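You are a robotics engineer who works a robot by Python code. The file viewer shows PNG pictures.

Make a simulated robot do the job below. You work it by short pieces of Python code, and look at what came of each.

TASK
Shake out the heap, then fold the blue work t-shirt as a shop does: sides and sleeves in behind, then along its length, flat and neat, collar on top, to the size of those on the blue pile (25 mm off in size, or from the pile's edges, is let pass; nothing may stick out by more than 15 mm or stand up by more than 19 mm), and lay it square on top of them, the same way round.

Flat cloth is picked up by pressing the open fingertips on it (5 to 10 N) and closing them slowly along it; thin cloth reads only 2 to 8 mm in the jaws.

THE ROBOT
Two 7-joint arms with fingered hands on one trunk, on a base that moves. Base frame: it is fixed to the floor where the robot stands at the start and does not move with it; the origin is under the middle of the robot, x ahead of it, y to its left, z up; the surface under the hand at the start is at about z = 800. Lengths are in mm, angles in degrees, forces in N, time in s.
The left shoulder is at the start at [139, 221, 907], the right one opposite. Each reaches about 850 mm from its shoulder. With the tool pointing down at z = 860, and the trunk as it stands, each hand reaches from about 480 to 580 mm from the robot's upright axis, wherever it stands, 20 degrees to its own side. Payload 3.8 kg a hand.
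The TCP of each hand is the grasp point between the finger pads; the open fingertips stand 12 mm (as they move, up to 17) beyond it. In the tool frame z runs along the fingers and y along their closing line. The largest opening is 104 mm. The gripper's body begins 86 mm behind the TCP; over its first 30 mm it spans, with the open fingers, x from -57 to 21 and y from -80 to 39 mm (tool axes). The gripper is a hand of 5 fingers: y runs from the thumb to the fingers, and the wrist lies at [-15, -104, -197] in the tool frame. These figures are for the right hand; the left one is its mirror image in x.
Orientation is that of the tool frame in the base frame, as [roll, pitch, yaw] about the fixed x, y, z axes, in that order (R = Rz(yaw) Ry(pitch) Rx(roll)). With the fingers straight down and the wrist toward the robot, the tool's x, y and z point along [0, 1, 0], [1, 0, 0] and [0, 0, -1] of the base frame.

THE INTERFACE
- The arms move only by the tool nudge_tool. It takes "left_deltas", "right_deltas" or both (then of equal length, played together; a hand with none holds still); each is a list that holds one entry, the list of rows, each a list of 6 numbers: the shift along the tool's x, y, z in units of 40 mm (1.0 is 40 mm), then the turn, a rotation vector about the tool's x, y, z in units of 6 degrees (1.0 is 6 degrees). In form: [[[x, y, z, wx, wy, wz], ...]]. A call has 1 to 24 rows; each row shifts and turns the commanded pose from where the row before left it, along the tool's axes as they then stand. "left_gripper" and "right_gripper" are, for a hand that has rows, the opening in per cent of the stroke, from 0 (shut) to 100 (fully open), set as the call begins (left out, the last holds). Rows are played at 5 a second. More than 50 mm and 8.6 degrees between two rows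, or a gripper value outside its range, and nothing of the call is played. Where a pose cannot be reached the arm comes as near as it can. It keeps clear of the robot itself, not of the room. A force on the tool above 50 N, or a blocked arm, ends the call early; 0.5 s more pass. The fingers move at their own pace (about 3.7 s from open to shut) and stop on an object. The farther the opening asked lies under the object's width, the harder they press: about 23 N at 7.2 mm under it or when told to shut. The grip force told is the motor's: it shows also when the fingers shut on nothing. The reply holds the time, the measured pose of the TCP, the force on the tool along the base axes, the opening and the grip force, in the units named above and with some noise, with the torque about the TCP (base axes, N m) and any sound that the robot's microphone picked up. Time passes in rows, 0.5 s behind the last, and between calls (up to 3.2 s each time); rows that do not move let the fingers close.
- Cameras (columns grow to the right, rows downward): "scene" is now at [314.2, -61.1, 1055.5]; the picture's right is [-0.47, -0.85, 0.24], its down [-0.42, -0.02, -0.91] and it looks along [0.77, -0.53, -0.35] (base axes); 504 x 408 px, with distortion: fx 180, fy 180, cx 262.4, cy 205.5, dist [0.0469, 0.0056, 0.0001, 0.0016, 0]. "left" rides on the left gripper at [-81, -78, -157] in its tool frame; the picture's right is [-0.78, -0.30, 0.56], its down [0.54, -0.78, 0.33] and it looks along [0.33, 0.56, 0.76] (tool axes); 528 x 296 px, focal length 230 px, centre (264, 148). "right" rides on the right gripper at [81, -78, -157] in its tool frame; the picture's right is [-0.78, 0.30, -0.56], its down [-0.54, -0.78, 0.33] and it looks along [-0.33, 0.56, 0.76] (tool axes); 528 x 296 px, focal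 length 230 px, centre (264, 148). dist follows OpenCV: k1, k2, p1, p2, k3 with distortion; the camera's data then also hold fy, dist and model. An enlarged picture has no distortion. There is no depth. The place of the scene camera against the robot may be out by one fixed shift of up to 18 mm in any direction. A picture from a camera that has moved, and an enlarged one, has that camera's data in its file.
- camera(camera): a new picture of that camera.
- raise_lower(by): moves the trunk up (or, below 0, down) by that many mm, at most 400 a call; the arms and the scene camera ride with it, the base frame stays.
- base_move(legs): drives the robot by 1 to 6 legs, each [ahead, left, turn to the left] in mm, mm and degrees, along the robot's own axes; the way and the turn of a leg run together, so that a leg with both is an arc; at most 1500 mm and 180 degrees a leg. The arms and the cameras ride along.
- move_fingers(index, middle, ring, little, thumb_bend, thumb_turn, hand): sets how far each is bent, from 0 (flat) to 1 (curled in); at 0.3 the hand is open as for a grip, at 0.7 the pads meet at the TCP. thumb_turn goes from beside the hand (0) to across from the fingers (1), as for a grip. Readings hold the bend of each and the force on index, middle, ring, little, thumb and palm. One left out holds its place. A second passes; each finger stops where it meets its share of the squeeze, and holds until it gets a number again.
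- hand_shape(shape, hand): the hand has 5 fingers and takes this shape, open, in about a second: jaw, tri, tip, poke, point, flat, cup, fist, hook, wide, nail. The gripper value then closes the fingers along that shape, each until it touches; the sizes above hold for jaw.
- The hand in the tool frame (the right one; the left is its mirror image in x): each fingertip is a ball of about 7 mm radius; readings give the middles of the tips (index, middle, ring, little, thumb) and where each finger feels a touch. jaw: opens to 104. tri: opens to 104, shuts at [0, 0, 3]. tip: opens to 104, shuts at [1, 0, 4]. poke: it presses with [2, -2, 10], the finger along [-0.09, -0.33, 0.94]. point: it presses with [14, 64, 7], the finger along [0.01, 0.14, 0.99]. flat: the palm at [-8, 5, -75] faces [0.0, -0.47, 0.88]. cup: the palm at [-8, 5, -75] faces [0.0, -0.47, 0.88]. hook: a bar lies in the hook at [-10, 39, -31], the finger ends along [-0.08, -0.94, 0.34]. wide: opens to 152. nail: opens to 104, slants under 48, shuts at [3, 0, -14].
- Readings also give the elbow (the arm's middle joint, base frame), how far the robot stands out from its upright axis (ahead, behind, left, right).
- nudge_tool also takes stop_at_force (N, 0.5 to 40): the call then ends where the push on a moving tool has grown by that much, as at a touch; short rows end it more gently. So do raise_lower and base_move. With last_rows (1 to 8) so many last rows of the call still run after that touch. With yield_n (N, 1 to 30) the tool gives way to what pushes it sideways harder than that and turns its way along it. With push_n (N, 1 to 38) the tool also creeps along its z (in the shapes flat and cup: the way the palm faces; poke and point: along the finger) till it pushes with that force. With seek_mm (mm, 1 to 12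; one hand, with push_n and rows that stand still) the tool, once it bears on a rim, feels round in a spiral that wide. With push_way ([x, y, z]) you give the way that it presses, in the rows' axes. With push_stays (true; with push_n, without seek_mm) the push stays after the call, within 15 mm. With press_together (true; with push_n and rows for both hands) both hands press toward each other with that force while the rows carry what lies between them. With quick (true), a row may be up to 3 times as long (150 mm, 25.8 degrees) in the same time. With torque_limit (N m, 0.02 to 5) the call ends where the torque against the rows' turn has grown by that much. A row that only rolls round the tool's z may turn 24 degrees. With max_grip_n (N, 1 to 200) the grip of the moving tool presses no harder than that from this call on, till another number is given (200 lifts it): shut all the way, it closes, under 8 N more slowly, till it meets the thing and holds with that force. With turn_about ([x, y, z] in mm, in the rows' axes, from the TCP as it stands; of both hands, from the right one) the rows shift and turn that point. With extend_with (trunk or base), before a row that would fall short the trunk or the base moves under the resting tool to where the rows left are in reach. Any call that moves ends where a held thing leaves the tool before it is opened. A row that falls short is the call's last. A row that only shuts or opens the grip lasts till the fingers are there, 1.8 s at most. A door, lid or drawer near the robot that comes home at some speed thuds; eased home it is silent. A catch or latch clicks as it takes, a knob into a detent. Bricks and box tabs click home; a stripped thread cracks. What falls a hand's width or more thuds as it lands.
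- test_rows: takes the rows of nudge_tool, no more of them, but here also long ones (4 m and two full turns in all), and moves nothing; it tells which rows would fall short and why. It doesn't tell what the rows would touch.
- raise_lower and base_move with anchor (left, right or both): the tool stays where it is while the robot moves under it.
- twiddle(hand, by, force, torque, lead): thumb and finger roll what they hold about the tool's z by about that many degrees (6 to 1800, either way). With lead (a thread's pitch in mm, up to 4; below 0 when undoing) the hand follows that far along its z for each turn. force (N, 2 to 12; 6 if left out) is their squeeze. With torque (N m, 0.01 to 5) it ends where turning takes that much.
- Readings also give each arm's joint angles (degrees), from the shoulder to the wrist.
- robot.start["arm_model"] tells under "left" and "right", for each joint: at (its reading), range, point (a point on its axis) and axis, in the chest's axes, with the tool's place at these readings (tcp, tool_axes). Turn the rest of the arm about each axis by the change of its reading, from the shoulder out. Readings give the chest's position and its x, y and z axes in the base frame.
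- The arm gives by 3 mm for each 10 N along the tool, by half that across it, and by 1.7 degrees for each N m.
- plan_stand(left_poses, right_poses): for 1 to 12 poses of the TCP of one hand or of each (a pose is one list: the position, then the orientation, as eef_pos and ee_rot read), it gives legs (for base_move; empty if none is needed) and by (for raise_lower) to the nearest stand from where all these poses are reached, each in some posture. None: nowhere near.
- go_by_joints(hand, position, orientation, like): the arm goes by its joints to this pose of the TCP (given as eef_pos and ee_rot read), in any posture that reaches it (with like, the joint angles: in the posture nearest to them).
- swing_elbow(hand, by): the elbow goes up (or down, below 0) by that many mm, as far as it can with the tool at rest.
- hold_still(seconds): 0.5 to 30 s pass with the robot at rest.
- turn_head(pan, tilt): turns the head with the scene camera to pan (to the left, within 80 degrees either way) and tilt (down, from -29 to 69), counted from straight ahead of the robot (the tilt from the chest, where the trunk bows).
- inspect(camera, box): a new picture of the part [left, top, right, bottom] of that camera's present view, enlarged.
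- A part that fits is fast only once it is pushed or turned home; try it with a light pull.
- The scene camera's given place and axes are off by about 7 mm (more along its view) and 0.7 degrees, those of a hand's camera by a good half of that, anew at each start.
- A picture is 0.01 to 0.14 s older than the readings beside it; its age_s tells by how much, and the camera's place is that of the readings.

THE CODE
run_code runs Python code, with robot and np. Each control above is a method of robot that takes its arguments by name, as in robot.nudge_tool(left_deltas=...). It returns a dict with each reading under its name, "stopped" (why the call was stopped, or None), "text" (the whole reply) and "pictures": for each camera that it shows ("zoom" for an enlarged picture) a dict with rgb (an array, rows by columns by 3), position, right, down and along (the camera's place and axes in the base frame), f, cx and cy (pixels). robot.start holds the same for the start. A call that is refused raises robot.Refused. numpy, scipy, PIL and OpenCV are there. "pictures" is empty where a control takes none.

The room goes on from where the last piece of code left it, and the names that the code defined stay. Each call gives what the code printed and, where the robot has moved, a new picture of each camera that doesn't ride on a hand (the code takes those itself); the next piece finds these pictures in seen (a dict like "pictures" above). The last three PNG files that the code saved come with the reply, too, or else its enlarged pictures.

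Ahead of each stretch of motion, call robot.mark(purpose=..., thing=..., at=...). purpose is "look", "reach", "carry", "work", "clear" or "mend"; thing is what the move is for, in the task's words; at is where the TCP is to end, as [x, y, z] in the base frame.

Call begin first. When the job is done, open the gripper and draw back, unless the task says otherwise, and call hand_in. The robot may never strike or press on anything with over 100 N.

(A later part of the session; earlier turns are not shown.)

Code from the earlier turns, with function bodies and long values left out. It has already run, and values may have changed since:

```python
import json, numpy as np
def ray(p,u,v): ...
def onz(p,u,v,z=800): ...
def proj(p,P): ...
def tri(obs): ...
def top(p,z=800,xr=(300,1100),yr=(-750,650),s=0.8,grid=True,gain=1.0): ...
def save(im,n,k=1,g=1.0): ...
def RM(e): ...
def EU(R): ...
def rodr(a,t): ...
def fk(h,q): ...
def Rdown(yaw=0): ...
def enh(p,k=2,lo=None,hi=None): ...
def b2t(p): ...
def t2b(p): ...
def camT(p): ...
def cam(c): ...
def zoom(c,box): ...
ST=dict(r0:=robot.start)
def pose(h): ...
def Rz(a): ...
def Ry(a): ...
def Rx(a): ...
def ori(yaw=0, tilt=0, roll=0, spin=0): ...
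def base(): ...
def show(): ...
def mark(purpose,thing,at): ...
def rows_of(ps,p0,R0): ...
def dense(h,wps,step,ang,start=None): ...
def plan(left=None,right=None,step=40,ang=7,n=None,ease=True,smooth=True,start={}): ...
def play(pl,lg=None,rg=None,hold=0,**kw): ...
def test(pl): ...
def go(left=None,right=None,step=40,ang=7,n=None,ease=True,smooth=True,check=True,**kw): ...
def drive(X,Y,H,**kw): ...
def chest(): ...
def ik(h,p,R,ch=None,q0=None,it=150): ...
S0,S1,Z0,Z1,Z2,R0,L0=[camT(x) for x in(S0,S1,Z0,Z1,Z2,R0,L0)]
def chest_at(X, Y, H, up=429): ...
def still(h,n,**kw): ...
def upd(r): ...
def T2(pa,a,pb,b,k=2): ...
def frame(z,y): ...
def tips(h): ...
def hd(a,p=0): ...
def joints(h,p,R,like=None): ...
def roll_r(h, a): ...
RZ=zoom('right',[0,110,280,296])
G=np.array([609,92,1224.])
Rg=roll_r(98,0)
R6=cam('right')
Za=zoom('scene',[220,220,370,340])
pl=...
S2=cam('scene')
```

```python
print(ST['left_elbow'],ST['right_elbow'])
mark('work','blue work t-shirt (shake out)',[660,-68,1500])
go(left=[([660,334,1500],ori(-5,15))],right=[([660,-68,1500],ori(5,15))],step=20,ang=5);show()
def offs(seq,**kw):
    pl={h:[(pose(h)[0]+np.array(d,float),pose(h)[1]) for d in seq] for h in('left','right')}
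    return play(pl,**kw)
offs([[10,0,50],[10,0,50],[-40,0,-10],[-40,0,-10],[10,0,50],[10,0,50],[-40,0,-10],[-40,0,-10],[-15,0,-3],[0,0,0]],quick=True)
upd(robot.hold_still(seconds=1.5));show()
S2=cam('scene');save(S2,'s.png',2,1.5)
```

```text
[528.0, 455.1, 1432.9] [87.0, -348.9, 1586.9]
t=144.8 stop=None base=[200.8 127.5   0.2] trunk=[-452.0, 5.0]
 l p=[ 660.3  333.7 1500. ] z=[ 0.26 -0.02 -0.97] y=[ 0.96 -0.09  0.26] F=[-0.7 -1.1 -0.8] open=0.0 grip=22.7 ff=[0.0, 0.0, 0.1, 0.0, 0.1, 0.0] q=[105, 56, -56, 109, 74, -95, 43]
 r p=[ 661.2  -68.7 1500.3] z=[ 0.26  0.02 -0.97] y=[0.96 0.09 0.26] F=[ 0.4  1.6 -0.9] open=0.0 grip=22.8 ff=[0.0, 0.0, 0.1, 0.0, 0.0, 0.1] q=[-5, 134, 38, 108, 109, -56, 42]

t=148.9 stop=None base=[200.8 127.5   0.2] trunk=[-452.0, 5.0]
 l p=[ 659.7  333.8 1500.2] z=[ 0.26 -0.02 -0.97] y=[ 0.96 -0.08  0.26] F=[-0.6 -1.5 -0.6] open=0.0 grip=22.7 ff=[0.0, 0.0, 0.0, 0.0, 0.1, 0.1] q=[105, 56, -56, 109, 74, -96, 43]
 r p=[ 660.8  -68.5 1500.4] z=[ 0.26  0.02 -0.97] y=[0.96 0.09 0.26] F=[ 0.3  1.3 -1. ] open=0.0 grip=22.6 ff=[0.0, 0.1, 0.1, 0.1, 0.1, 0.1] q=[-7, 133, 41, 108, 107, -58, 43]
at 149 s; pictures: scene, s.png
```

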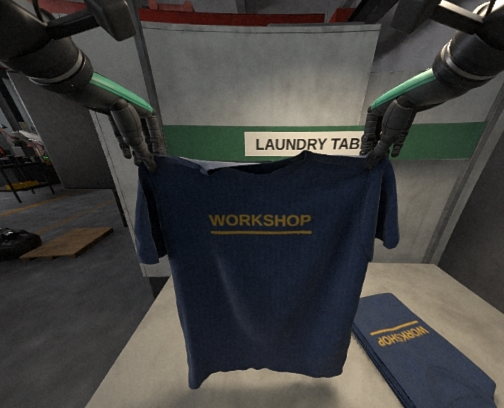

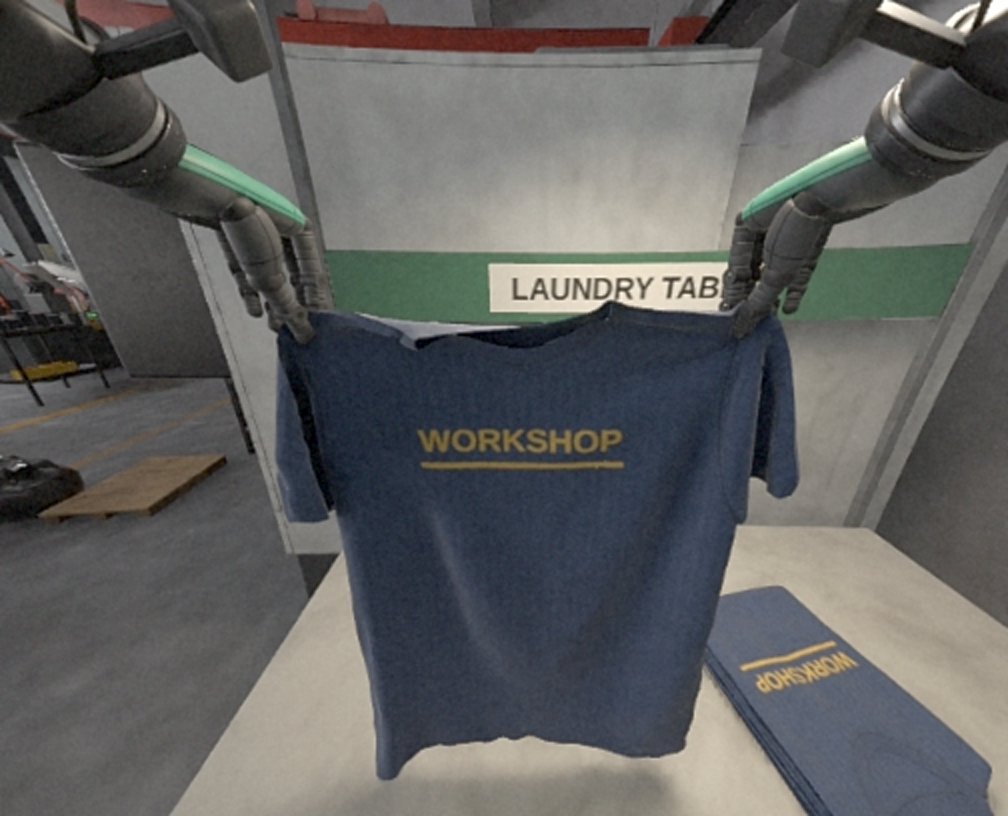

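```python
def onx(p,u,v,x):
    o,d=ray(p,u,v);return (o+d*(x-o[0])/d[0]).round()
for n,uv in dict(hemC=(520,738),hemL=(385,778),hemR=(686,745),pitL=(337,515),pitR=(746,522),barL=(421,465),barR=(624,465),tipR=(610,302),slL=(290,520),slR=(790,497),waistL=(355,610),waistR=(722,610)).items():
    print(n,onx(S2,uv[0]/2,uv[1]/2,660),onx(S2,uv[0]/2,uv[1]/2,690))
print(S2['position'])
QL=[70,40,-50,90,70,-90,40];QR=[70,40,-50,90,70,-90,0]
for H in(30,45,60):
  for dy in(200,300,400):
    for up,z in((300,830),(200,830),(429,1480)):
        ch=chest_at(170,0,H,up)
        ql,el,al,_=ik('left',[540,dy,z],ori(70,15),ch,QL,it=60);qr,er,ar,_=ik('right',[940,dy,z],ori(85,15),ch,QR,it=60)
        print(H,dy,up,z,'L',round(el),round(al),ql.round(),'R',round(er),round(ar),qr.round())
```

```text
hemC [660. 134. 865.] [690. 135. 805.]
hemL [660. 350. 774.] [690. 370. 706.]
hemR [ 660. -118.  855.] [ 690. -140.  795.]
pitL [ 660.  340. 1277.] [ 690.  359. 1254.]
pitR [ 660. -126. 1268.] [ 690. -148. 1243.]
barL [ 660.  239. 1342.] [ 690.  249. 1324.]
barR [ 660.   19. 1341.] [ 690.    9. 1324.]
tipR [ 660.   49. 1512.] [ 690.   42. 1509.]
slL [ 660.  393. 1272.] [ 690.  417. 1248.]
slR [ 660. -165. 1302.] [ 690. -191. 1281.]
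waistL [ 660.  344. 1130.] [ 690.  363. 1094.]
waistR [ 660. -125. 1131.] [ 690. -147. 1094.]
[ 318.36744856  127.70801736 1543.9       ]
30 200 300 830 L 0 0 [  39.    5.  -80.   88.  -13. -112.  108.] R 80 7 [ 66.  10. -36.  10.  97. -48. -91.]
30 200 200 830 L 0 0 [  95.    2. -112.  105.   50. -114.  144.] R 36 3 [ 82.  12. -37.   9.  92. -59. -82.]
30 200 429 1480 L 0 0 [ 151.    4. -107.   89.  103. -105.  107.] R 76 6 [110.  11. -41.   4.  80. -80. -57.]
30 300 300 830 L 0 0 [  41.   19.  -76.   94.   -9. -104.  105.] R 149 3 [ 66.  -1. -38.   6.  93. -44. -87.]
30 300 200 830 L 7 2 [  77.   24.  -95.  111.   23. -114.  121.] R 84 3 [ 83.   2. -38.   4.  88. -52. -79.]
30 300 429 1480 L 0 0 [ 147.   18. -109.   94.   92. -103.  101.] R 110 8 [107.   3. -42.   4.  79. -72. -53.]
30 400 300 830 L 0 0 [ 43.  30. -72.  94.  -4. -93. 102.] R 220 4 [ 65.  -9. -42.   4.  91. -37. -82.]
30 400 200 830 L 0 0 [  62.   37.  -75.  112.    9. -107.  101.] R 147 4 [ 81.  -7. -41.   4.  87. -44. -73.]
30 400 429 1480 L 0 0 [ 139.   31. -106.   94.   79. -103.   90.] R 159 10 [104.  -5. -44.   4.  78. -63. -49.]
45 200 300 830 L 0 0 [  41.   -8.  -87.   77.  -13. -104.  104.] R 50 1 [ 58.  29. -30.  19.  98. -55. -87.]
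45 200 200 830 L 5 1 [  82.   -9. -103.   94.   31. -114.  125.] R 0 0 [ 70.  36. -30.  26.  93. -64. -75.]
45 200 429 1480 L 0 0 [ 147.   -8.  -98.   78.   98. -102.  101.] R 32 4 [112.  29. -39.   9.  75. -86. -55.]
45 300 300 830 L 0 0 [ 46.   4. -83.  82.  -9. -96. 100.] R 91 2 [ 61.  20. -33.  17.  94. -48. -81.]
45 300 200 830 L 0 0 [  67.    7.  -87.   99.    8. -112.  103.] R 24 2 [ 80.  22. -34.   9.  91. -56. -78.]
45 300 429 1480 L 0 0 [ 140.    4.  -99.   82.   88. -100.   94.] R 65 5 [111.  19. -41.   4.  74. -78. -53.]
45 400 300 830 L 0 0 [ 49.  12. -78.  80.  -5. -86.  96.] R 148 3 [ 65.   8. -35.   7.  95. -40. -84.]
45 400 200 830 L 0 0 [  66.   18.  -79.   98.    6. -101.   94.] R 82 2 [ 83.  11. -36.   4.  88. -49. -75.]
45 400 429 1480 L 0 0 [ 129.   13.  -95.   80.   74. -100.   84.] R 106 8 [108.  11. -43.   4.  74. -69. -49.]
60 200 300 830 L 0 0 [ 38. -20. -91.  67. -17. -95.  98.] R 13 0 [ 58.  42. -20.   3. 103. -61. -98.]
60 200 200 830 L 0 0 [  60.  -20.  -93.   84.    0. -112.   99.] R 0 0 [ 37.  63. -18.  52. 111. -57. -68.]
60 200 429 1480 L 0 0 [145. -20. -89.  67.  93. -99.  93.] R 9 1 [121.  44. -34.   5.  60. -93. -59.]
60 300 300 830 L 0 0 [ 47. -11. -88.  69.  -9. -88.  96.] R 44 1 [ 63.  33. -25.   3. 100. -53. -92.]
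60 300 200 830 L 0 0 [  66.   -9.  -89.   87.    5. -104.   96.] R 0 0 [ 60.  48. -26.  35.  96. -58. -67.]
60 300 429 1480 L 0 0 [134. -11. -89.  69.  81. -97.  86.] R 30 3 [110.  40. -35.  17.  65. -87. -49.]
60 400 300 830 L 0 0 [ 52.  -6. -84.  64.  -5. -77.  92.] R 95 2 [ 58.  28. -29.  18.  95. -44. -77.]
60 400 200 830 L 0 0 [ 68.  -0. -84.  84.   6. -93.  89.] R 31 1 [ 74.  33. -29.  17.  88. -53. -69.]
60 400 429 1480 L 0 0 [123.  -5. -84.  64.  67. -96.  75.] R 63 5 [113.  28. -40.   5.  67. -76. -50.]
at 149 s; pictures: none, as the robot has not moved
```

```python
def chest_at(X,Y,H,up=457):
    z=np.interp(up,[27,277,303,453],[924.6,1205.9,1231.7,1383]);x=np.interp(up,[27,277,303,453],[103,-5,-12,-31]);b=np.interp(up,[27,277,303,350,453],[27.3,4.9,3.66,2,0])
    return np.array([X,Y,0])+Rz(H)@np.array([x,0,z]),Rz(H)@Ry(b)
print('leg',onz(S1,305/2,645/2,0),onz(S1,745/2,597/2,0),'edge',onz(S1,37/2,534/2,791),onz(S1,870/2,470/2,791),onz(S1,265/2,290/2,791))
for H,X in((45,235),(52,235)):
  for up,dy,z,lo,ro in[(453,440,1470,(55,30),(60,50)),(453,300,1320,(50,20),(70,35)),(453,180,1190,(40,10),(80,25)),(230,450,1190,(50,15),(65,40)),(230,300,1020,(45,15),(80,25)),(230,180,850,(40,10),(90,15)),(230,180,810,(40,10),(90,15))]:
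    ch=chest_at(X,0,H,up)
    ql,el,al,PL=ik('left',[525,dy,z],ori(*lo),ch,QL,it=60);qr,er,ar,_=ik('right',[925,dy,z],ori(*ro),ch,QR,it=60)
    print(H,dy,up,z,'L',round(el),round(al),ql.round(),'R',round(er),round(ar),qr.round())
```

```text
leg [512.44955612 585.73561312  -0.        ] [ 518.24260017 -847.28710045   -0.        ] edge [476.84575767 634.27182134 791.        ] [ 482.82407781 -682.64550223  791.        ] [1229.61979072  633.24274323  791.        ]
45 440 453 1470 L 0 0 [109.  39. -75. 111.  47. -96.  72.] R 0 0 [ 86.  17. -39.  43.  52. -30.  -5.]
45 300 453 1320 L 0 0 [111.  29. -91. 126.  54. -98.  99.] R 0 0 [ 62.  42. -33.  70.  75. -46. -19.]
45 180 453 1190 L 0 0 [ 94.  13. -95. 127.  46. -99. 107.] R 0 0 [ 44.  54. -27.  72.  98. -53. -45.]
45 450 230 1190 L 0 0 [118.  44. -74. 113.  64. -95.  69.] R 0 0 [ 89.  22. -37.  55.  54. -44.  -4.]
45 300 230 1020 L 0 0 [ 109.   31.  -90.  135.   49. -100.  100.] R 0 0 [ 66.  44. -31.  72.  83. -56. -30.]
45 180 230 850 L 0 0 [  60.   14.  -91.  127.    4. -110.   89.] R 0 0 [ 47.  53. -28.  68.  99. -59. -58.]
45 180 230 810 L 0 0 [  48.   15.  -88.  124.   -8. -104.   82.] R 0 0 [ 45.  50. -28.  64. 100. -57. -63.]
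52 440 453 1470 L 0 0 [106.  30. -73. 105.  45. -93.  69.] R 0 0 [ 79.  30. -37.  57.  46. -35.   5.]
52 300 453 1320 L 0 0 [106.  22. -87. 122.  51. -96.  95.] R 0 0 [ 55.  55. -29.  79.  77. -43. -13.]
52 180 453 1190 L 0 0 [ 90.   8. -93. 123.  43. -98. 101.] R 0 0 [ 30.  68. -21.  80. 108. -46. -45.]
52 450 230 1190 L 0 0 [116.  34. -73. 107.  62. -93.  66.] R 0 0 [ 84.  34. -34.  66.  53. -47.   1.]
52 300 230 1020 L 0 0 [105.  24. -87. 130.  46. -98.  96.] R 0 0 [ 57.  57. -26.  80.  88. -53. -27.]
52 180 230 850 L 0 0 [  61.    8.  -92.  124.    5. -106.   86.] R 0 0 [ 33.  65. -21.  75. 109. -54. -58.]
52 180 230 810 L 0 0 [  50.   10.  -90.  120.   -6. -101.   80.] R 0 0 [ 31.  61. -22.  71. 109. -52. -63.]
at 149 s; pictures: none, as the robot has not moved
```

```python
mark('carry','blue work t-shirt',[925,560,1490])
drive(225,115,48);show()
pl=plan(left=[([525,565,1500],ori(55,25))],right=[([926,565,1500],ori(62,45))],step=30,ang=6);print(test(pl),[round(np.linalg.norm(a[0]-b[0])) for a,b in zip(pl['left'],pl['right'])])
```

```text
t=151.9 stop=None base=[227.6 113.9  47.7] trunk=[-452.0, 4.0]
 l p=[ 382.1  594.5 1499.8] z=[ 0.19  0.18 -0.97] y=[0.71 0.65 0.26] F=[ 0.7 -1.1 -0.5] open=0.0 grip=22.8 ff=[0.0, 0.0, 0.0, 0.0, 0.0, 0.1] q=[105, 56, -56, 109, 74, -95, 43]
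 r p=[ 680.7  324.8 1500.1] z=[ 0.16  0.2  -0.97] y=[0.58 0.77 0.26] F=[-0.9  1.1 -1. ] open=0.0 grip=23.2 ff=[0.0, 0.0, 0.1, 0.0, 0.1, 0.0] q=[-7, 133, 41, 108, 107, -58, 43]

(13, 'right hand would fall short: row 11, 12, 13 (row 11: joint 1, 2 at its end (1 is at the shoulder); short by 9.0 mm and 1.0 degrees; another posture of the arm reaches the last pose; with extend_with the robot looks for a place from which the rows are in reach)') [398, 390, 384, 380, 377, 375, 375, 377, 380, 384, 390, 397, 401]
at 152 s; pictures: scene
```

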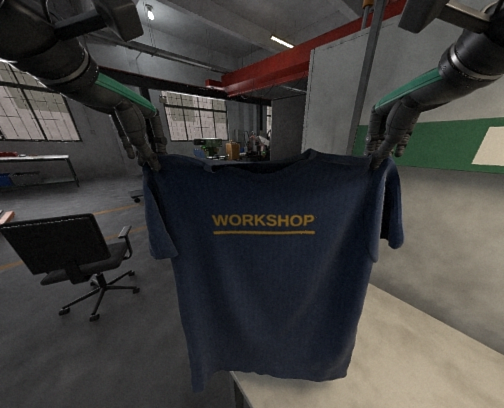

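```python
upd(robot.swing_elbow(hand='right',by=-200));show();print(ST['right_elbow'])
def pair(c,psi,w=402):
    c=np.array(c,float);d=hd(psi+90)*w/2;return c+d,c-d
a1,b1=pair([620,520,1500],69);a2,b2=pair([725,565,1500],90)
pl=plan(left=[(a1,ori(50,20)),(a2,ori(55,25))],right=[(b1,ori(57,30)),(b2,ori(62,45))],step=28,ang=6);t=test(pl);print(t,[round(np.linalg.norm(a[0]-b[0])) for a,b in zip(pl['left'],pl['right'])])
```

```text
t=157.4 stop=None base=[227.6 113.9  47.7] trunk=[-452.0, 4.0]
 l p=[ 382.   594.4 1499.8] z=[ 0.19  0.18 -0.97] y=[0.71 0.65 0.26] F=[ 0.4 -0.9 -0.1] open=0.0 grip=23.2 ff=[0.1, 0.0, 0.1, 0.0, 0.0, 0.1] q=[105, 56, -56, 109, 74, -96, 43]
 r p=[ 680.6  324.9 1499.6] z=[ 0.15  0.2  -0.97] y=[0.59 0.77 0.26] F=[-1.   0.9 -1.3] open=0.0 grip=23.1 ff=[0.0, 0.0, 0.0, 0.0, 0.0, 0.0] q=[-65, 123, 112, 108, 79, -90, 45]

[617.0, -277.2, 1469.1]
(14, 'right hand would fall short: row 12, 13, 14 (row 12: joint 1, 2 at its end (1 is at the shoulder); short by 14.0 mm and 1.0 degrees; another posture of the arm reaches the last pose; with extend_with the robot looks for a place from which the rows are in reach)') [402, 401, 400, 400, 400, 401, 402, 403, 403, 403, 402, 402, 402, 402]
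at 158 s; pictures: scene
```

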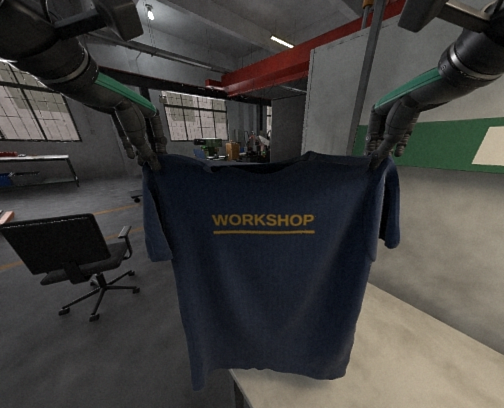

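```python
def testw(**W):
    RW={h:rows_of(ps,*pose(h)) for h,ps in W.items()}
    t=robot.test_rows(**{h+'_deltas':[rw] for h,rw in RW.items()})['text']
    return ' '.join(l for l in t.split('\n') if 'fingertips at' not in l)
pr,Rr=pose('right')
for dp in([0,0,0],[20,-50,-20],[0,-100,-30]):
  for o in[(90,60),(90,75),(105,60),(105,80),(75,80),(120,50)]:
    t=testw(right=[(pr+dp,ori(*o)),(b1,ori(70,50)),(b2,ori(62,45)),(b2+[0,-270,-300],ori(80,25))])
    print(dp,o,t[:110])
```

```text
[0, 0, 0] (90, 60) right hand would fall short: row 3, 4 (row 3: joint 1, 2 at its end (1 is at the shoulder); short by 40.0 mm a
[0, 0, 0] (90, 75) every row is in reach
[0, 0, 0] (105, 60) right hand would fall short: row 1, 3, 4 (row 1: joint 1, 5 at its end (1 is at the shoulder); short by 1.0 mm
[0, 0, 0] (105, 80) every row is in reach
[0, 0, 0] (75, 80) every row is in reach
[0, 0, 0] (120, 50) right hand would fall short: row 1, 3, 4 (row 1: joint 1, 5 at its end (1 is at the shoulder); short by 1.0 mm
[20, -50, -20] (90, 60) every row is in reach
[20, -50, -20] (90, 75) every row is in reach
[20, -50, -20] (105, 60) every row is in reach
[20, -50, -20] (105, 80) every row is in reach
[20, -50, -20] (75, 80) every row is in reach
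[20, -50, -20] (120, 50) right hand would fall short: row 1, 3, 4 (row 1: joint 1, 5 at its end (1 is at the shoulder); short by 4.0 mm
[0, -100, -30] (90, 60) every row is in reach
[0, -100, -30] (90, 75) every row is in reach
[0, -100, -30] (105, 60) every row is in reach
[0, -100, -30] (105, 80) every row is in reach
[0, -100, -30] (75, 80) right hand would fall short: row 1 (row 1: joint 4 at its end (1 is at the shoulder); short by 30.0 mm and 19.
[0, -100, -30] (120, 50) every row is in reach
at 158 s; pictures: scene
```

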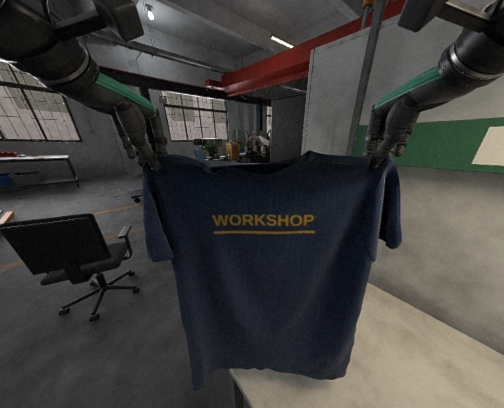

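```python
pl_,Rl=pose('left');u=(pl_-pr)/np.linalg.norm(pl_-pr)
P1=plan(right=[(pr+u*8+[8,-8,0],ori(90,77))],left=[(pl_-u*8+[8,-8,0],Rl)],ang=5)
print(test(P1))
play(P1);show();print(ST['right_elbow'])
pl=plan(left=[(a1,ori(50,20)),(a2,ori(55,25))],right=[(b1,ori(75,55)),(b2,ori(62,45))],step=28,ang=6);t=test(pl);print(t,[round(np.linalg.norm(a[0]-b[0])) for a,b in zip(pl['left'],pl['right'])])
```

```text
(16, 'every row is in reach')
t=162.7 stop=None base=[227.6 113.9  47.7] trunk=[-452.0, 4.0]
 l p=[ 396.1  580.8 1500.1] z=[ 0.19  0.18 -0.97] y=[0.71 0.65 0.26] F=[-0.1 -0.3 -0.6] open=0.0 grip=23.1 ff=[0.1, 0.1, 0.1, 0.1, 0.0, 0.0] q=[107, 53, -58, 108, 74, -96, 45]
 r p=[ 681.7  321.8 1499.9] z=[-0.    0.97 -0.23] y=[-0.    0.23  0.97] F=[ 0.   0.5 -0.8] open=0.0 grip=22.9 ff=[0.0, 0.1, 0.0, 0.0, 0.0, 0.0] q=[-34, 87, 47, 126, 64, 14, 34]

[524.1, -400.0, 1372.9]
(14, 'every row is in reach') [388, 390, 393, 395, 396, 399, 401, 404, 405, 405, 404, 403, 402, 402]
at 163 s; pictures: scene
```

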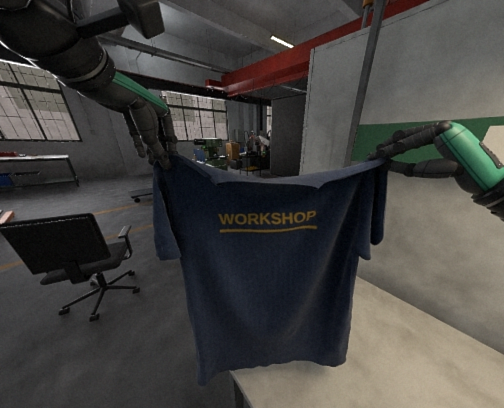

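```python
print(testw(right=[(b1,ori(75,55)),(b2,ori(62,45)),(b2+[0,-130,-170],ori(70,35)),(b2+[0,-270,-300],ori(80,25)),(b2+[0,-270,-450],ori(90,15))],left=[(a1,ori(50,20)),(a2,ori(55,25)),(a2+[0,-130,-170],ori(50,20)),(a2+[0,-270,-300],ori(40,10)),(a2+[0,-270,-450],ori(40,10))]))
```

```text
every row is in reach
at 163 s; pictures: scene
```

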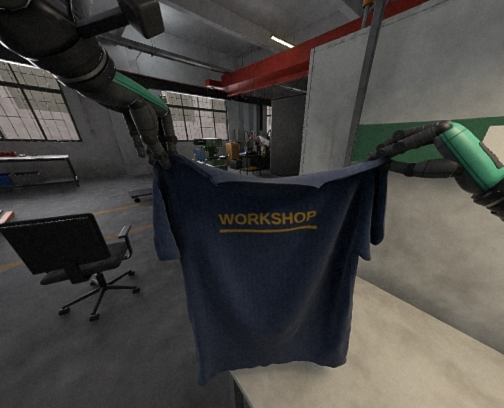

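```python
mark('carry','blue work t-shirt',b2)
play(pl);upd(robot.hold_still(seconds=1));show()
S2=cam('scene');save(S2,'s.png',2,1.5)
```

```text
t=170.3 stop=None base=[227.6 113.9  47.7] trunk=[-452.0, 4.0]
 l p=[ 524.5  565.4 1499.7] z=[ 0.24  0.35 -0.91] y=[0.52 0.74 0.42] F=[ 1.3 -0.3 -0.6] open=0.0 grip=23.1 ff=[0.0, 0.0, 0.0, 0.0, 0.0, 0.0] q=[108, 30, -68, 98, 50, -97, 63]
 r p=[ 924.9  565.  1499.6] z=[ 0.33  0.63 -0.7 ] y=[0.33 0.62 0.71] F=[-1.6 -0.  -0.9] open=0.0 grip=23.3 ff=[0.0, 0.0, 0.0, 0.1, 0.0, 0.0] q=[116, 13, -140, 22, -3, 22, 142]
at 171 s; pictures: scene, s.png
```

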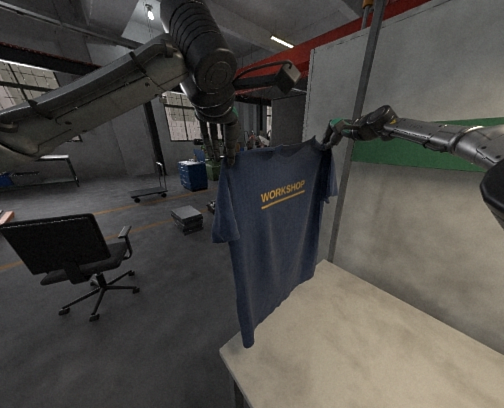

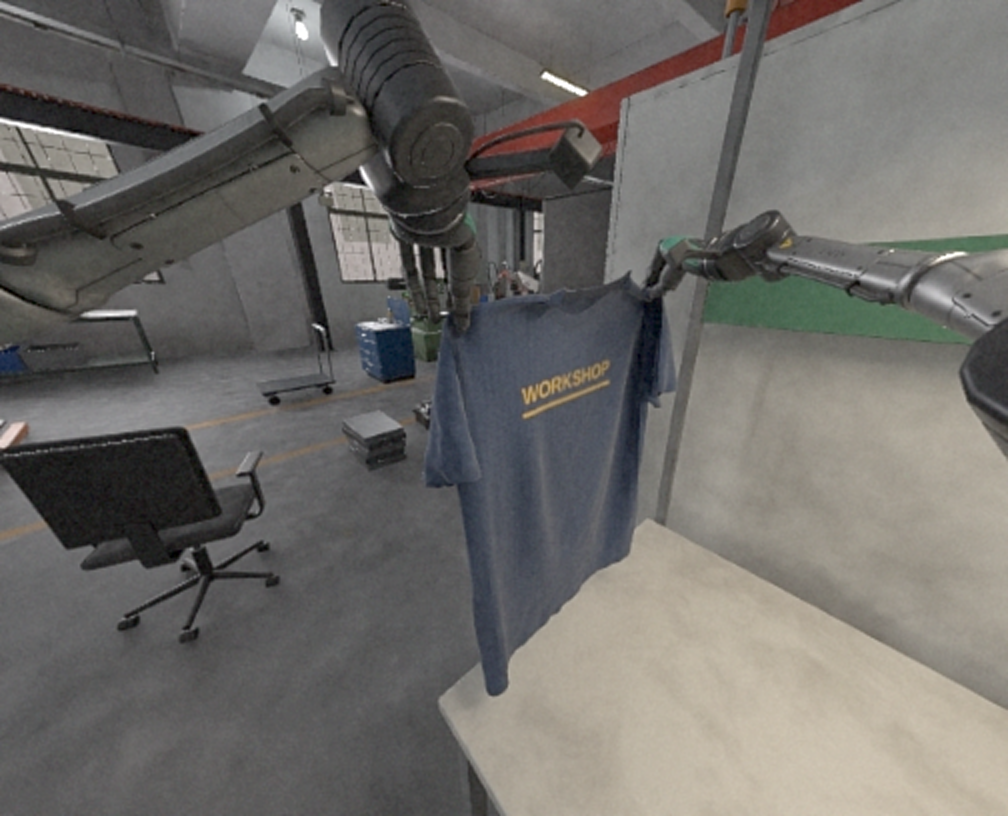

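```python
mark('work','blue work t-shirt (lay it flat)',[926,295,1190])
W=[(550,1450,(54,24),(63,44)),(435,1325,(48,18),(70,35)),(295,1185,(40,10),(80,25))]
pl=plan(left=[([525,y,z],ori(*a)) for y,z,a,b in W],right=[([926,y,z],ori(*b)) for y,z,a,b in W],step=28,ang=6);t=test(pl);print(t)
if 'fall short' not in t[1]:
    play(pl);show()
    upd(robot.turn_head(pan=-12,tilt=45))
    S2=cam('scene');save(S2,'s.png',2,1.5)
```

```text
(16, 'every row is in reach')
t=174.4 stop=None base=[227.6 113.9  47.7] trunk=[-452.0, 4.0]
 l p=[ 526.6  292.8 1185.2] z=[ 0.13  0.11 -0.99] y=[0.75 0.64 0.17] F=[ 1.1 -0.4  0. ] open=0.0 grip=22.8 ff=[0.1, 0.0, 0.0, 0.0, 0.0, 0.0] q=[85, 10, -90, 123, 39, -103, 99]
 r p=[ 925.5  292.5 1186.7] z=[ 0.08  0.42 -0.91] y=[0.16 0.89 0.42] F=[-1.1  0.6 -0.5] open=0.0 grip=23.3 ff=[0.0, 0.0, 0.1, 0.1, 0.0, 0.0] q=[108, 68, -125, 73, -17, 31, 108]
at 176 s; pictures: scene, s.png
```

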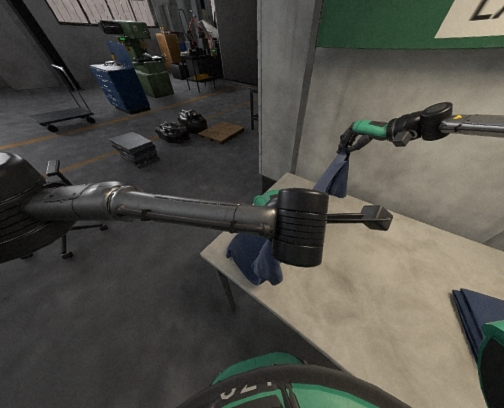

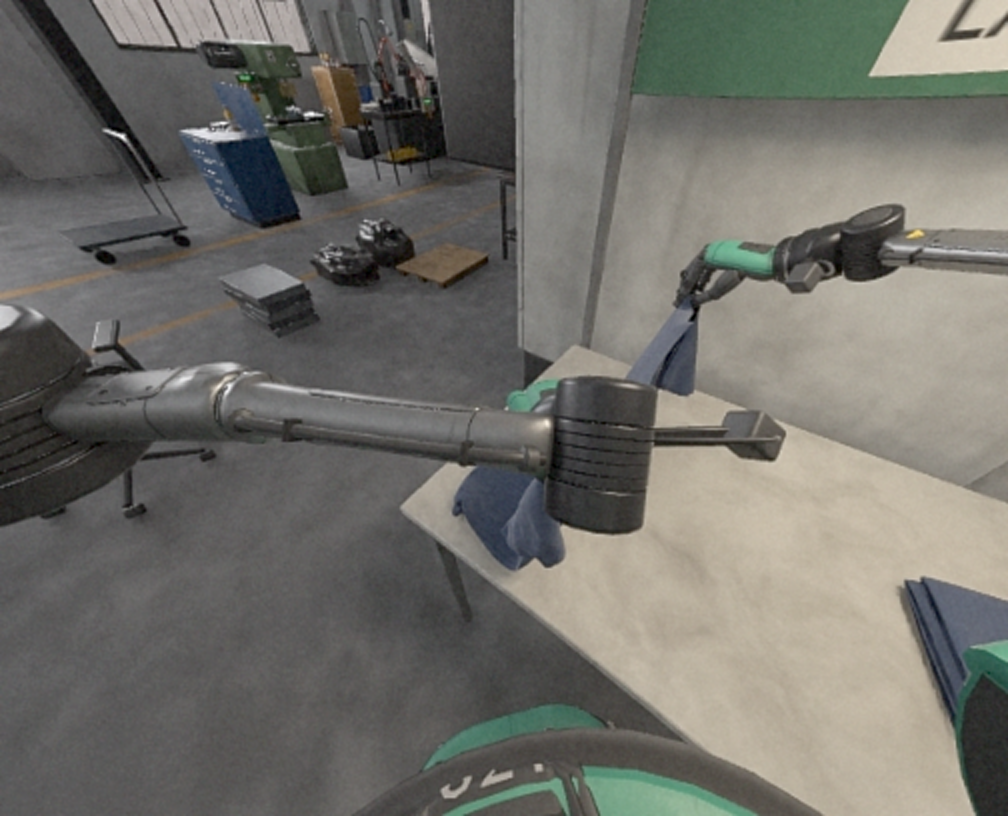

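```python
upd(robot.raise_lower(by=-190,anchor='both'));show()
drive(227,-90,47.7,anchor='both');show();print(chest())
W=[(200,1060,(42,10),(82,22)),(95,915,(40,10),(90,15))]
pl=plan(left=[([525,y,z],ori(*a)) for y,z,a,b in W],right=[([926,y,z],ori(*b)) for y,z,a,b in W],step=25,ang=6);t=test(pl);print(t)
```

```text
t=180.7 stop=None base=[227.6 113.9  47.7] trunk=[-257.0, 200.0]
 l p=[ 526.2  293.1 1186.7] z=[ 0.13  0.11 -0.98] y=[0.75 0.64 0.17] F=[ 1.1 -0.7 -0.4] open=0.0 grip=23.3 ff=[0.0, 0.1, 0.1, 0.0, 0.0, 0.0] q=[110, 5, -66, 116, 65, -115, 92]
 r p=[ 924.9  292.6 1188.5] z=[ 0.08  0.42 -0.91] y=[0.16 0.89 0.42] F=[-1.3  0.4 -0.7] open=0.0 grip=22.7 ff=[0.0, 0.0, 0.0, 0.0, 0.1, 0.0] q=[146, 69, -132, 76, -39, 47, 137]

t=185.6 stop=None base=[223.3 -88.4  47.9] trunk=[-260.0, 197.0]
 l p=[ 525.3  295.  1185.5] z=[ 0.13  0.11 -0.99] y=[0.75 0.64 0.17] F=[ 1.2 -0.7 -0.9] open=0.0 grip=23.3 ff=[0.0, 0.1, 0.1, 0.1, 0.0, 0.0] q=[100, 33, -63, 113, 60, -98, 64]
 r p=[ 924.2  295.7 1186.7] z=[ 0.08  0.41 -0.91] y=[0.16 0.89 0.42] F=[-1.5  0.2 -0.9] open=0.0 grip=22.8 ff=[0.1, 0.0, 0.0, 0.0, 0.1, 0.1] q=[120, 32, -120, 38, -25, 44, 135]

(array([ 224.79348823,  -87.37469684, 1187.5       ]), array([[ 0.66797462, -0.74090822,  0.06935302],
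       [ 0.7369197 ,  0.67157208,  0.07686696],
       [-0.1035    , -0.0002    ,  0.9946    ]]))
(15, 'every row is in reach')
at 186 s; pictures: scene
```

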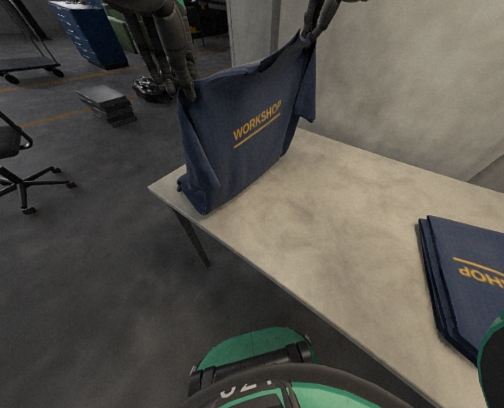

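```python
mark('work','blue work t-shirt (lay it flat)',[926,-70,950])
W=[(200,1075,(42,10),(82,22)),(105,955,(40,10),(90,15))]
pl=plan(left=[([525,y,z],ori(*a)) for y,z,a,b in W],right=[([926,y,z],ori(*b)) for y,z,a,b in W],step=25,ang=6);t=test(pl);print(t)
play(pl)
b=base();drive(b[0],b[1]-150,b[2]);show()
S2=cam('scene');save(S2,'s.png',2,1.5)
```

```text
(14, 'every row is in reach')
t=191.6 stop=None base=[ 225.  -232.9   47.6] trunk=[-260.0, 196.0]
 l p=[523.9 -45.3 955. ] z=[ 0.13  0.12 -0.98] y=[0.75 0.63 0.18] F=[ 1.7 -0.8 -0.3] open=0.0 grip=22.7 ff=[0.0, 0.1, 0.0, 0.0, 0.1, 0.0] q=[83, 11, -93, 127, 30, -105, 100]
 r p=[924.7 -45.4 954.5] z=[-0.    0.26 -0.97] y=[-0.    0.97  0.26] F=[-1.4  0.1 -0.5] open=0.0 grip=22.8 ff=[0.1, 0.0, 0.0, 0.1, 0.0, 0.1] q=[107, 63, -119, 66, -26, 44, 108]
at 192 s; pictures: scene, s.png
```

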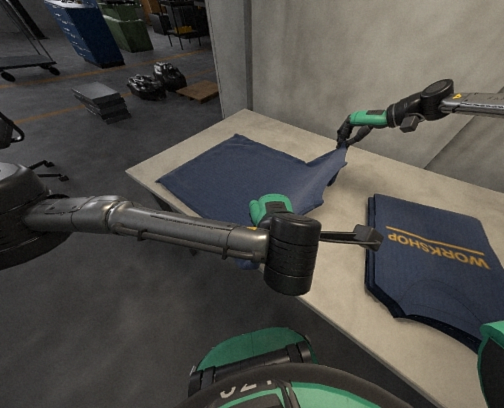

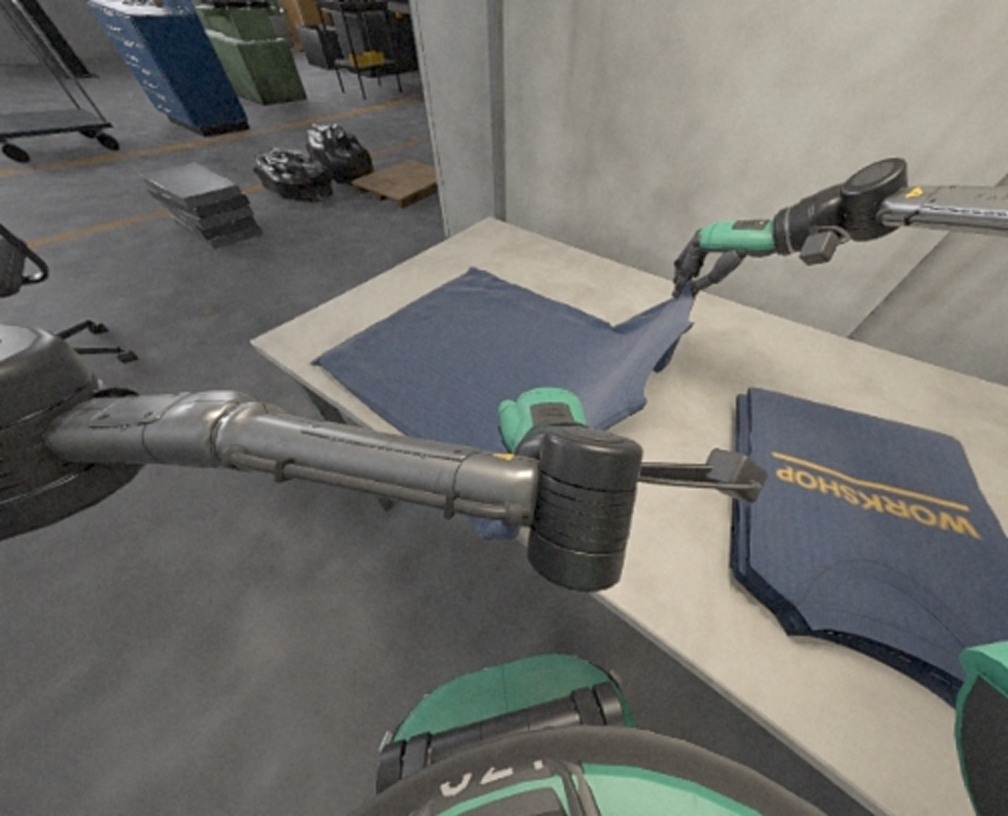

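```python
save(top([S2],z=793,xr=(350,1250),yr=(-300,700),s=1,gain=1.5),'t.png')
Za=zoom('scene',[270,110,390,215]);save(Za,'z.png',2,1.8)
save(np.vstack([cam('left')['rgb'],cam('right')['rgb']]),'h.png',2,1.7)
```

```text
at 192 s; pictures: t.png, z.png, h.png
```

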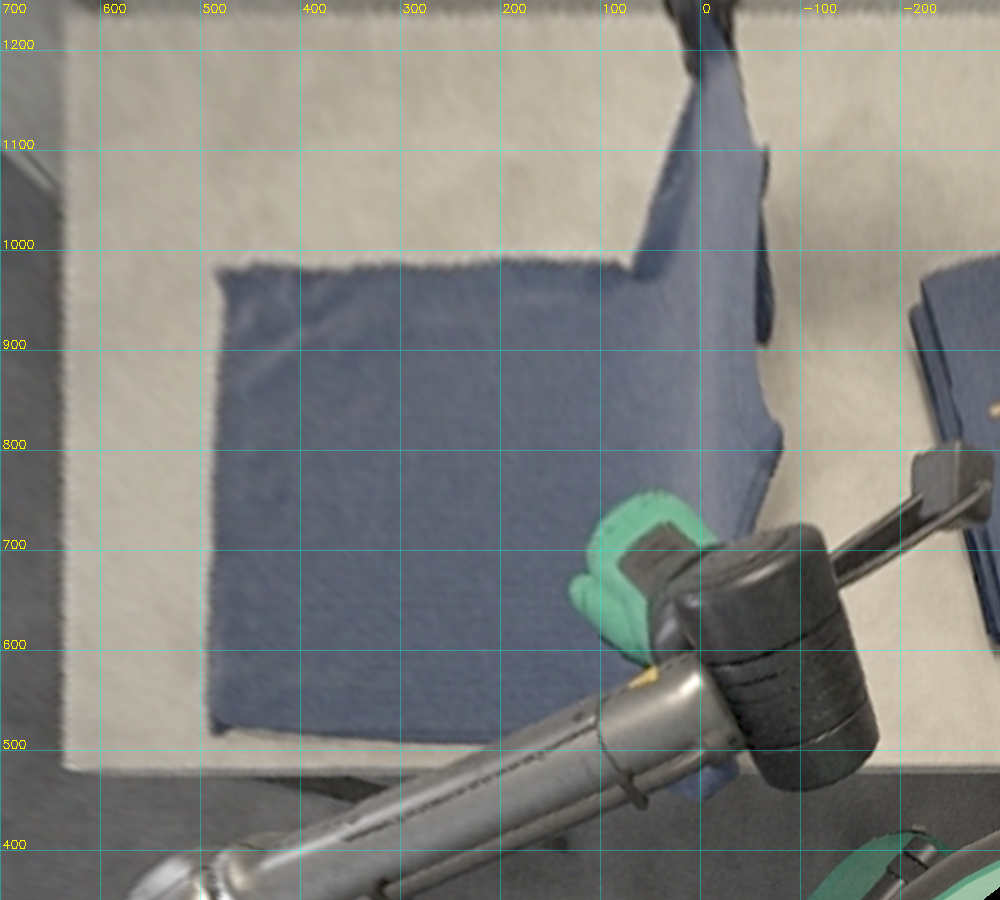

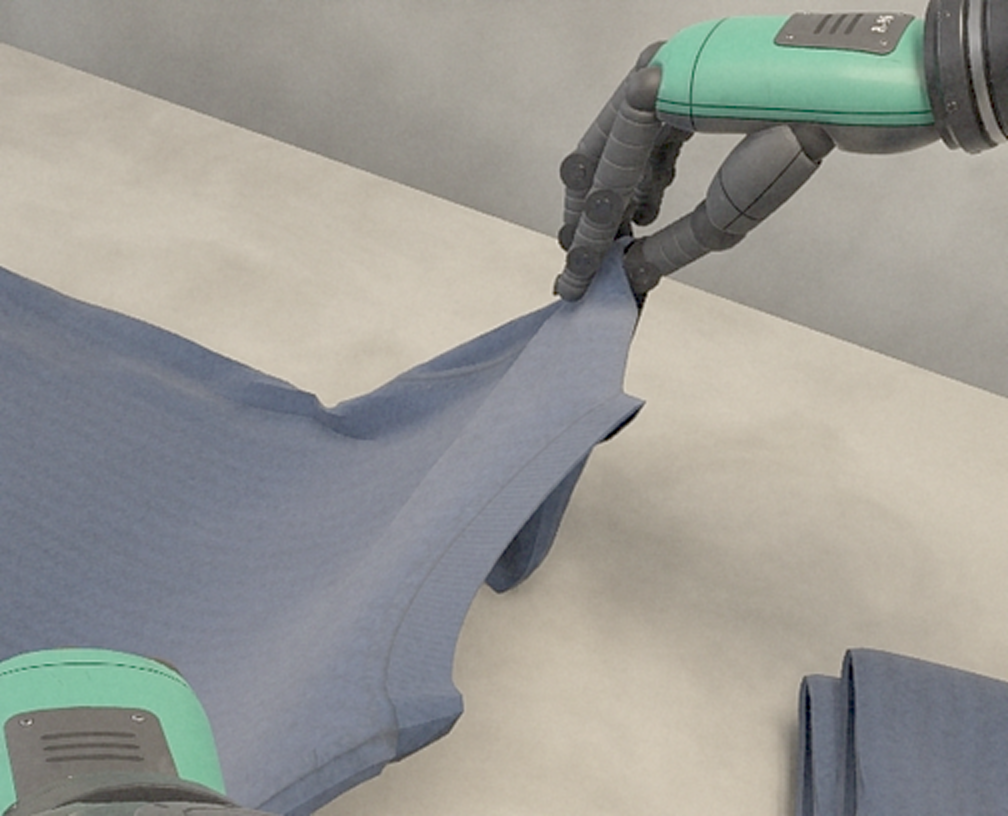

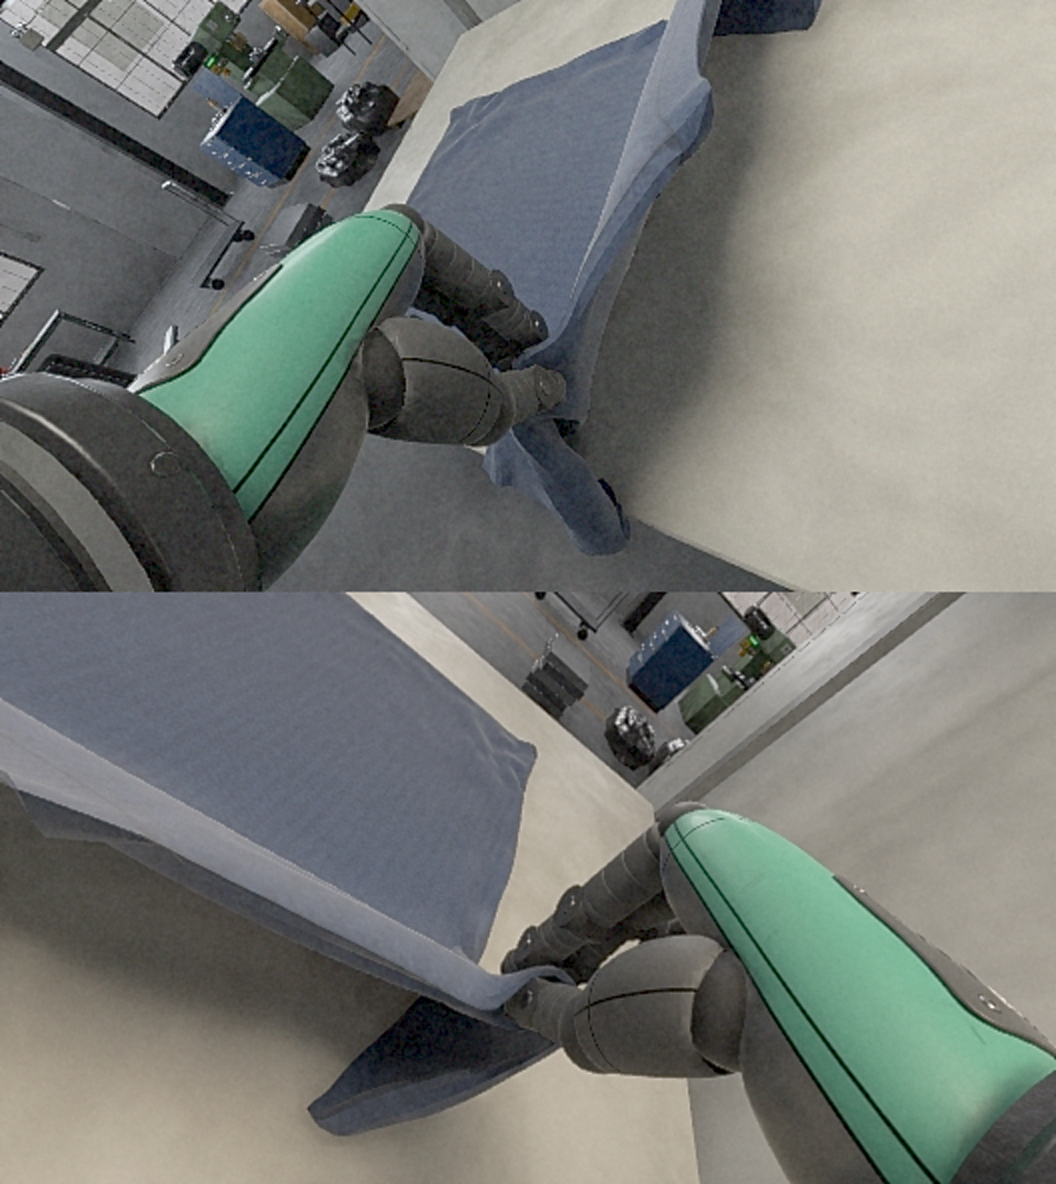

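```python
R7=cam('right');L7=cam('left')
for uv in[(310,516),(340,542),(415,405)]: print('R',onz(R7,uv[0]/2,uv[1]/2,795).round())
print(T2(R7,(310,516),Za,(487,583)),T2(R7,(340,542),Za,(505,593)),'pit',T2(R7,(480,370),Za,(330,410)))
print('near',T2(L7,(600,553),S2,(490,538)), onz(L7,625/2,515/2,791).round())
print('collar',T2(R7,(48,245),Za,(643,402)))
```

```text
R [900. -71. 795.]
R [921. -78. 795.]
R [933.  22. 795.]
(array([901., -66., 795.]), 5.1) (array([928., -69., 771.]), 1.8) pit (array([968.,  65., 808.]), 3.7)
near (array([455., -13., 801.]), 1.9) [483. -15. 791.]
collar (array([ 798., -105.,  988.]), 2.3)
at 192 s; pictures: none, as the robot has not moved
```

```python
Rw=[([960,-5,1040],(85,22)),([993,-5,1030],(80,25)),([993,-30,965],(80,25)),([940,-65,890],(85,20)),([895,-100,838],(90,15)),([900,-116,818],(90,15)),([908,-122,813],(90,15))]
Lw=[([561,5,1070],(40,10)),([598,10,1100],(40,10)),([604,-5,1060],(40,10)),([561,-25,1015],(35,5)),([524,-55,975],(30,0)),([506,-100,880],(25,0)),([507,-122,813],(25,0))]
pl=plan(left=[(p,ori(*o)) for p,o in Lw],right=[(p,ori(*o)) for p,o in Rw],step=24,ang=6);print(test(pl),[round(np.linalg.norm(a[0]-b[0])) for a,b in zip(pl['left'],pl['right'])])
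```

```text
(27, 'every row is in reach') [401, 401, 400, 400, 400, 400, 401, 402, 400, 400, 401, 402, 402, 402, 401, 401, 399, 397, 399, 400, 401, 400, 400, 399, 399, 400, 401]
at 192 s; pictures: scene
```

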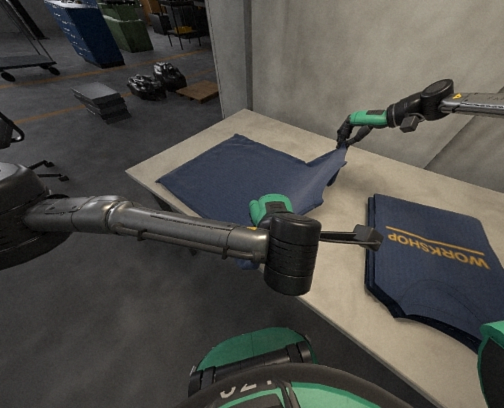

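```python
mark('work','blue work t-shirt (lay it flat)',[908,-122,813])
go(left=[(p,ori(*o)) for p,o in Lw[:3]],right=[(p,ori(*o)) for p,o in Rw[:3]],step=22,ang=6);show()
S2=cam('scene');save(S2,'s.png',2,1.5)
R7=cam('right');L7=cam('left');save(np.vstack([L7['rgb'],R7['rgb']]),'h.png',2,1.7)
```

```text
t=195.3 stop=None base=[ 224.9 -232.8   47.6] trunk=[-260.0, 196.0]
 l p=[ 604.3   -4.9 1059.5] z=[ 0.13  0.12 -0.98] y=[0.76 0.63 0.18] F=[ 1.8 -0.6 -0.7] open=0.0 grip=23.3 ff=[0.0, 0.0, 0.1, 0.1, 0.0, 0.0] q=[98, 8, -84, 110, 47, -97, 88]
 r p=[993.2 -30.5 965.6] z=[ 0.08  0.41 -0.91] y=[0.15 0.89 0.42] F=[-1.6  0.1  0.1] open=0.0 grip=23.3 ff=[0.0, 0.1, 0.1, 0.0, 0.1, 0.0] q=[95, 58, -108, 49, -15, 42, 100]
at 196 s; pictures: scene, s.png, h.png
```

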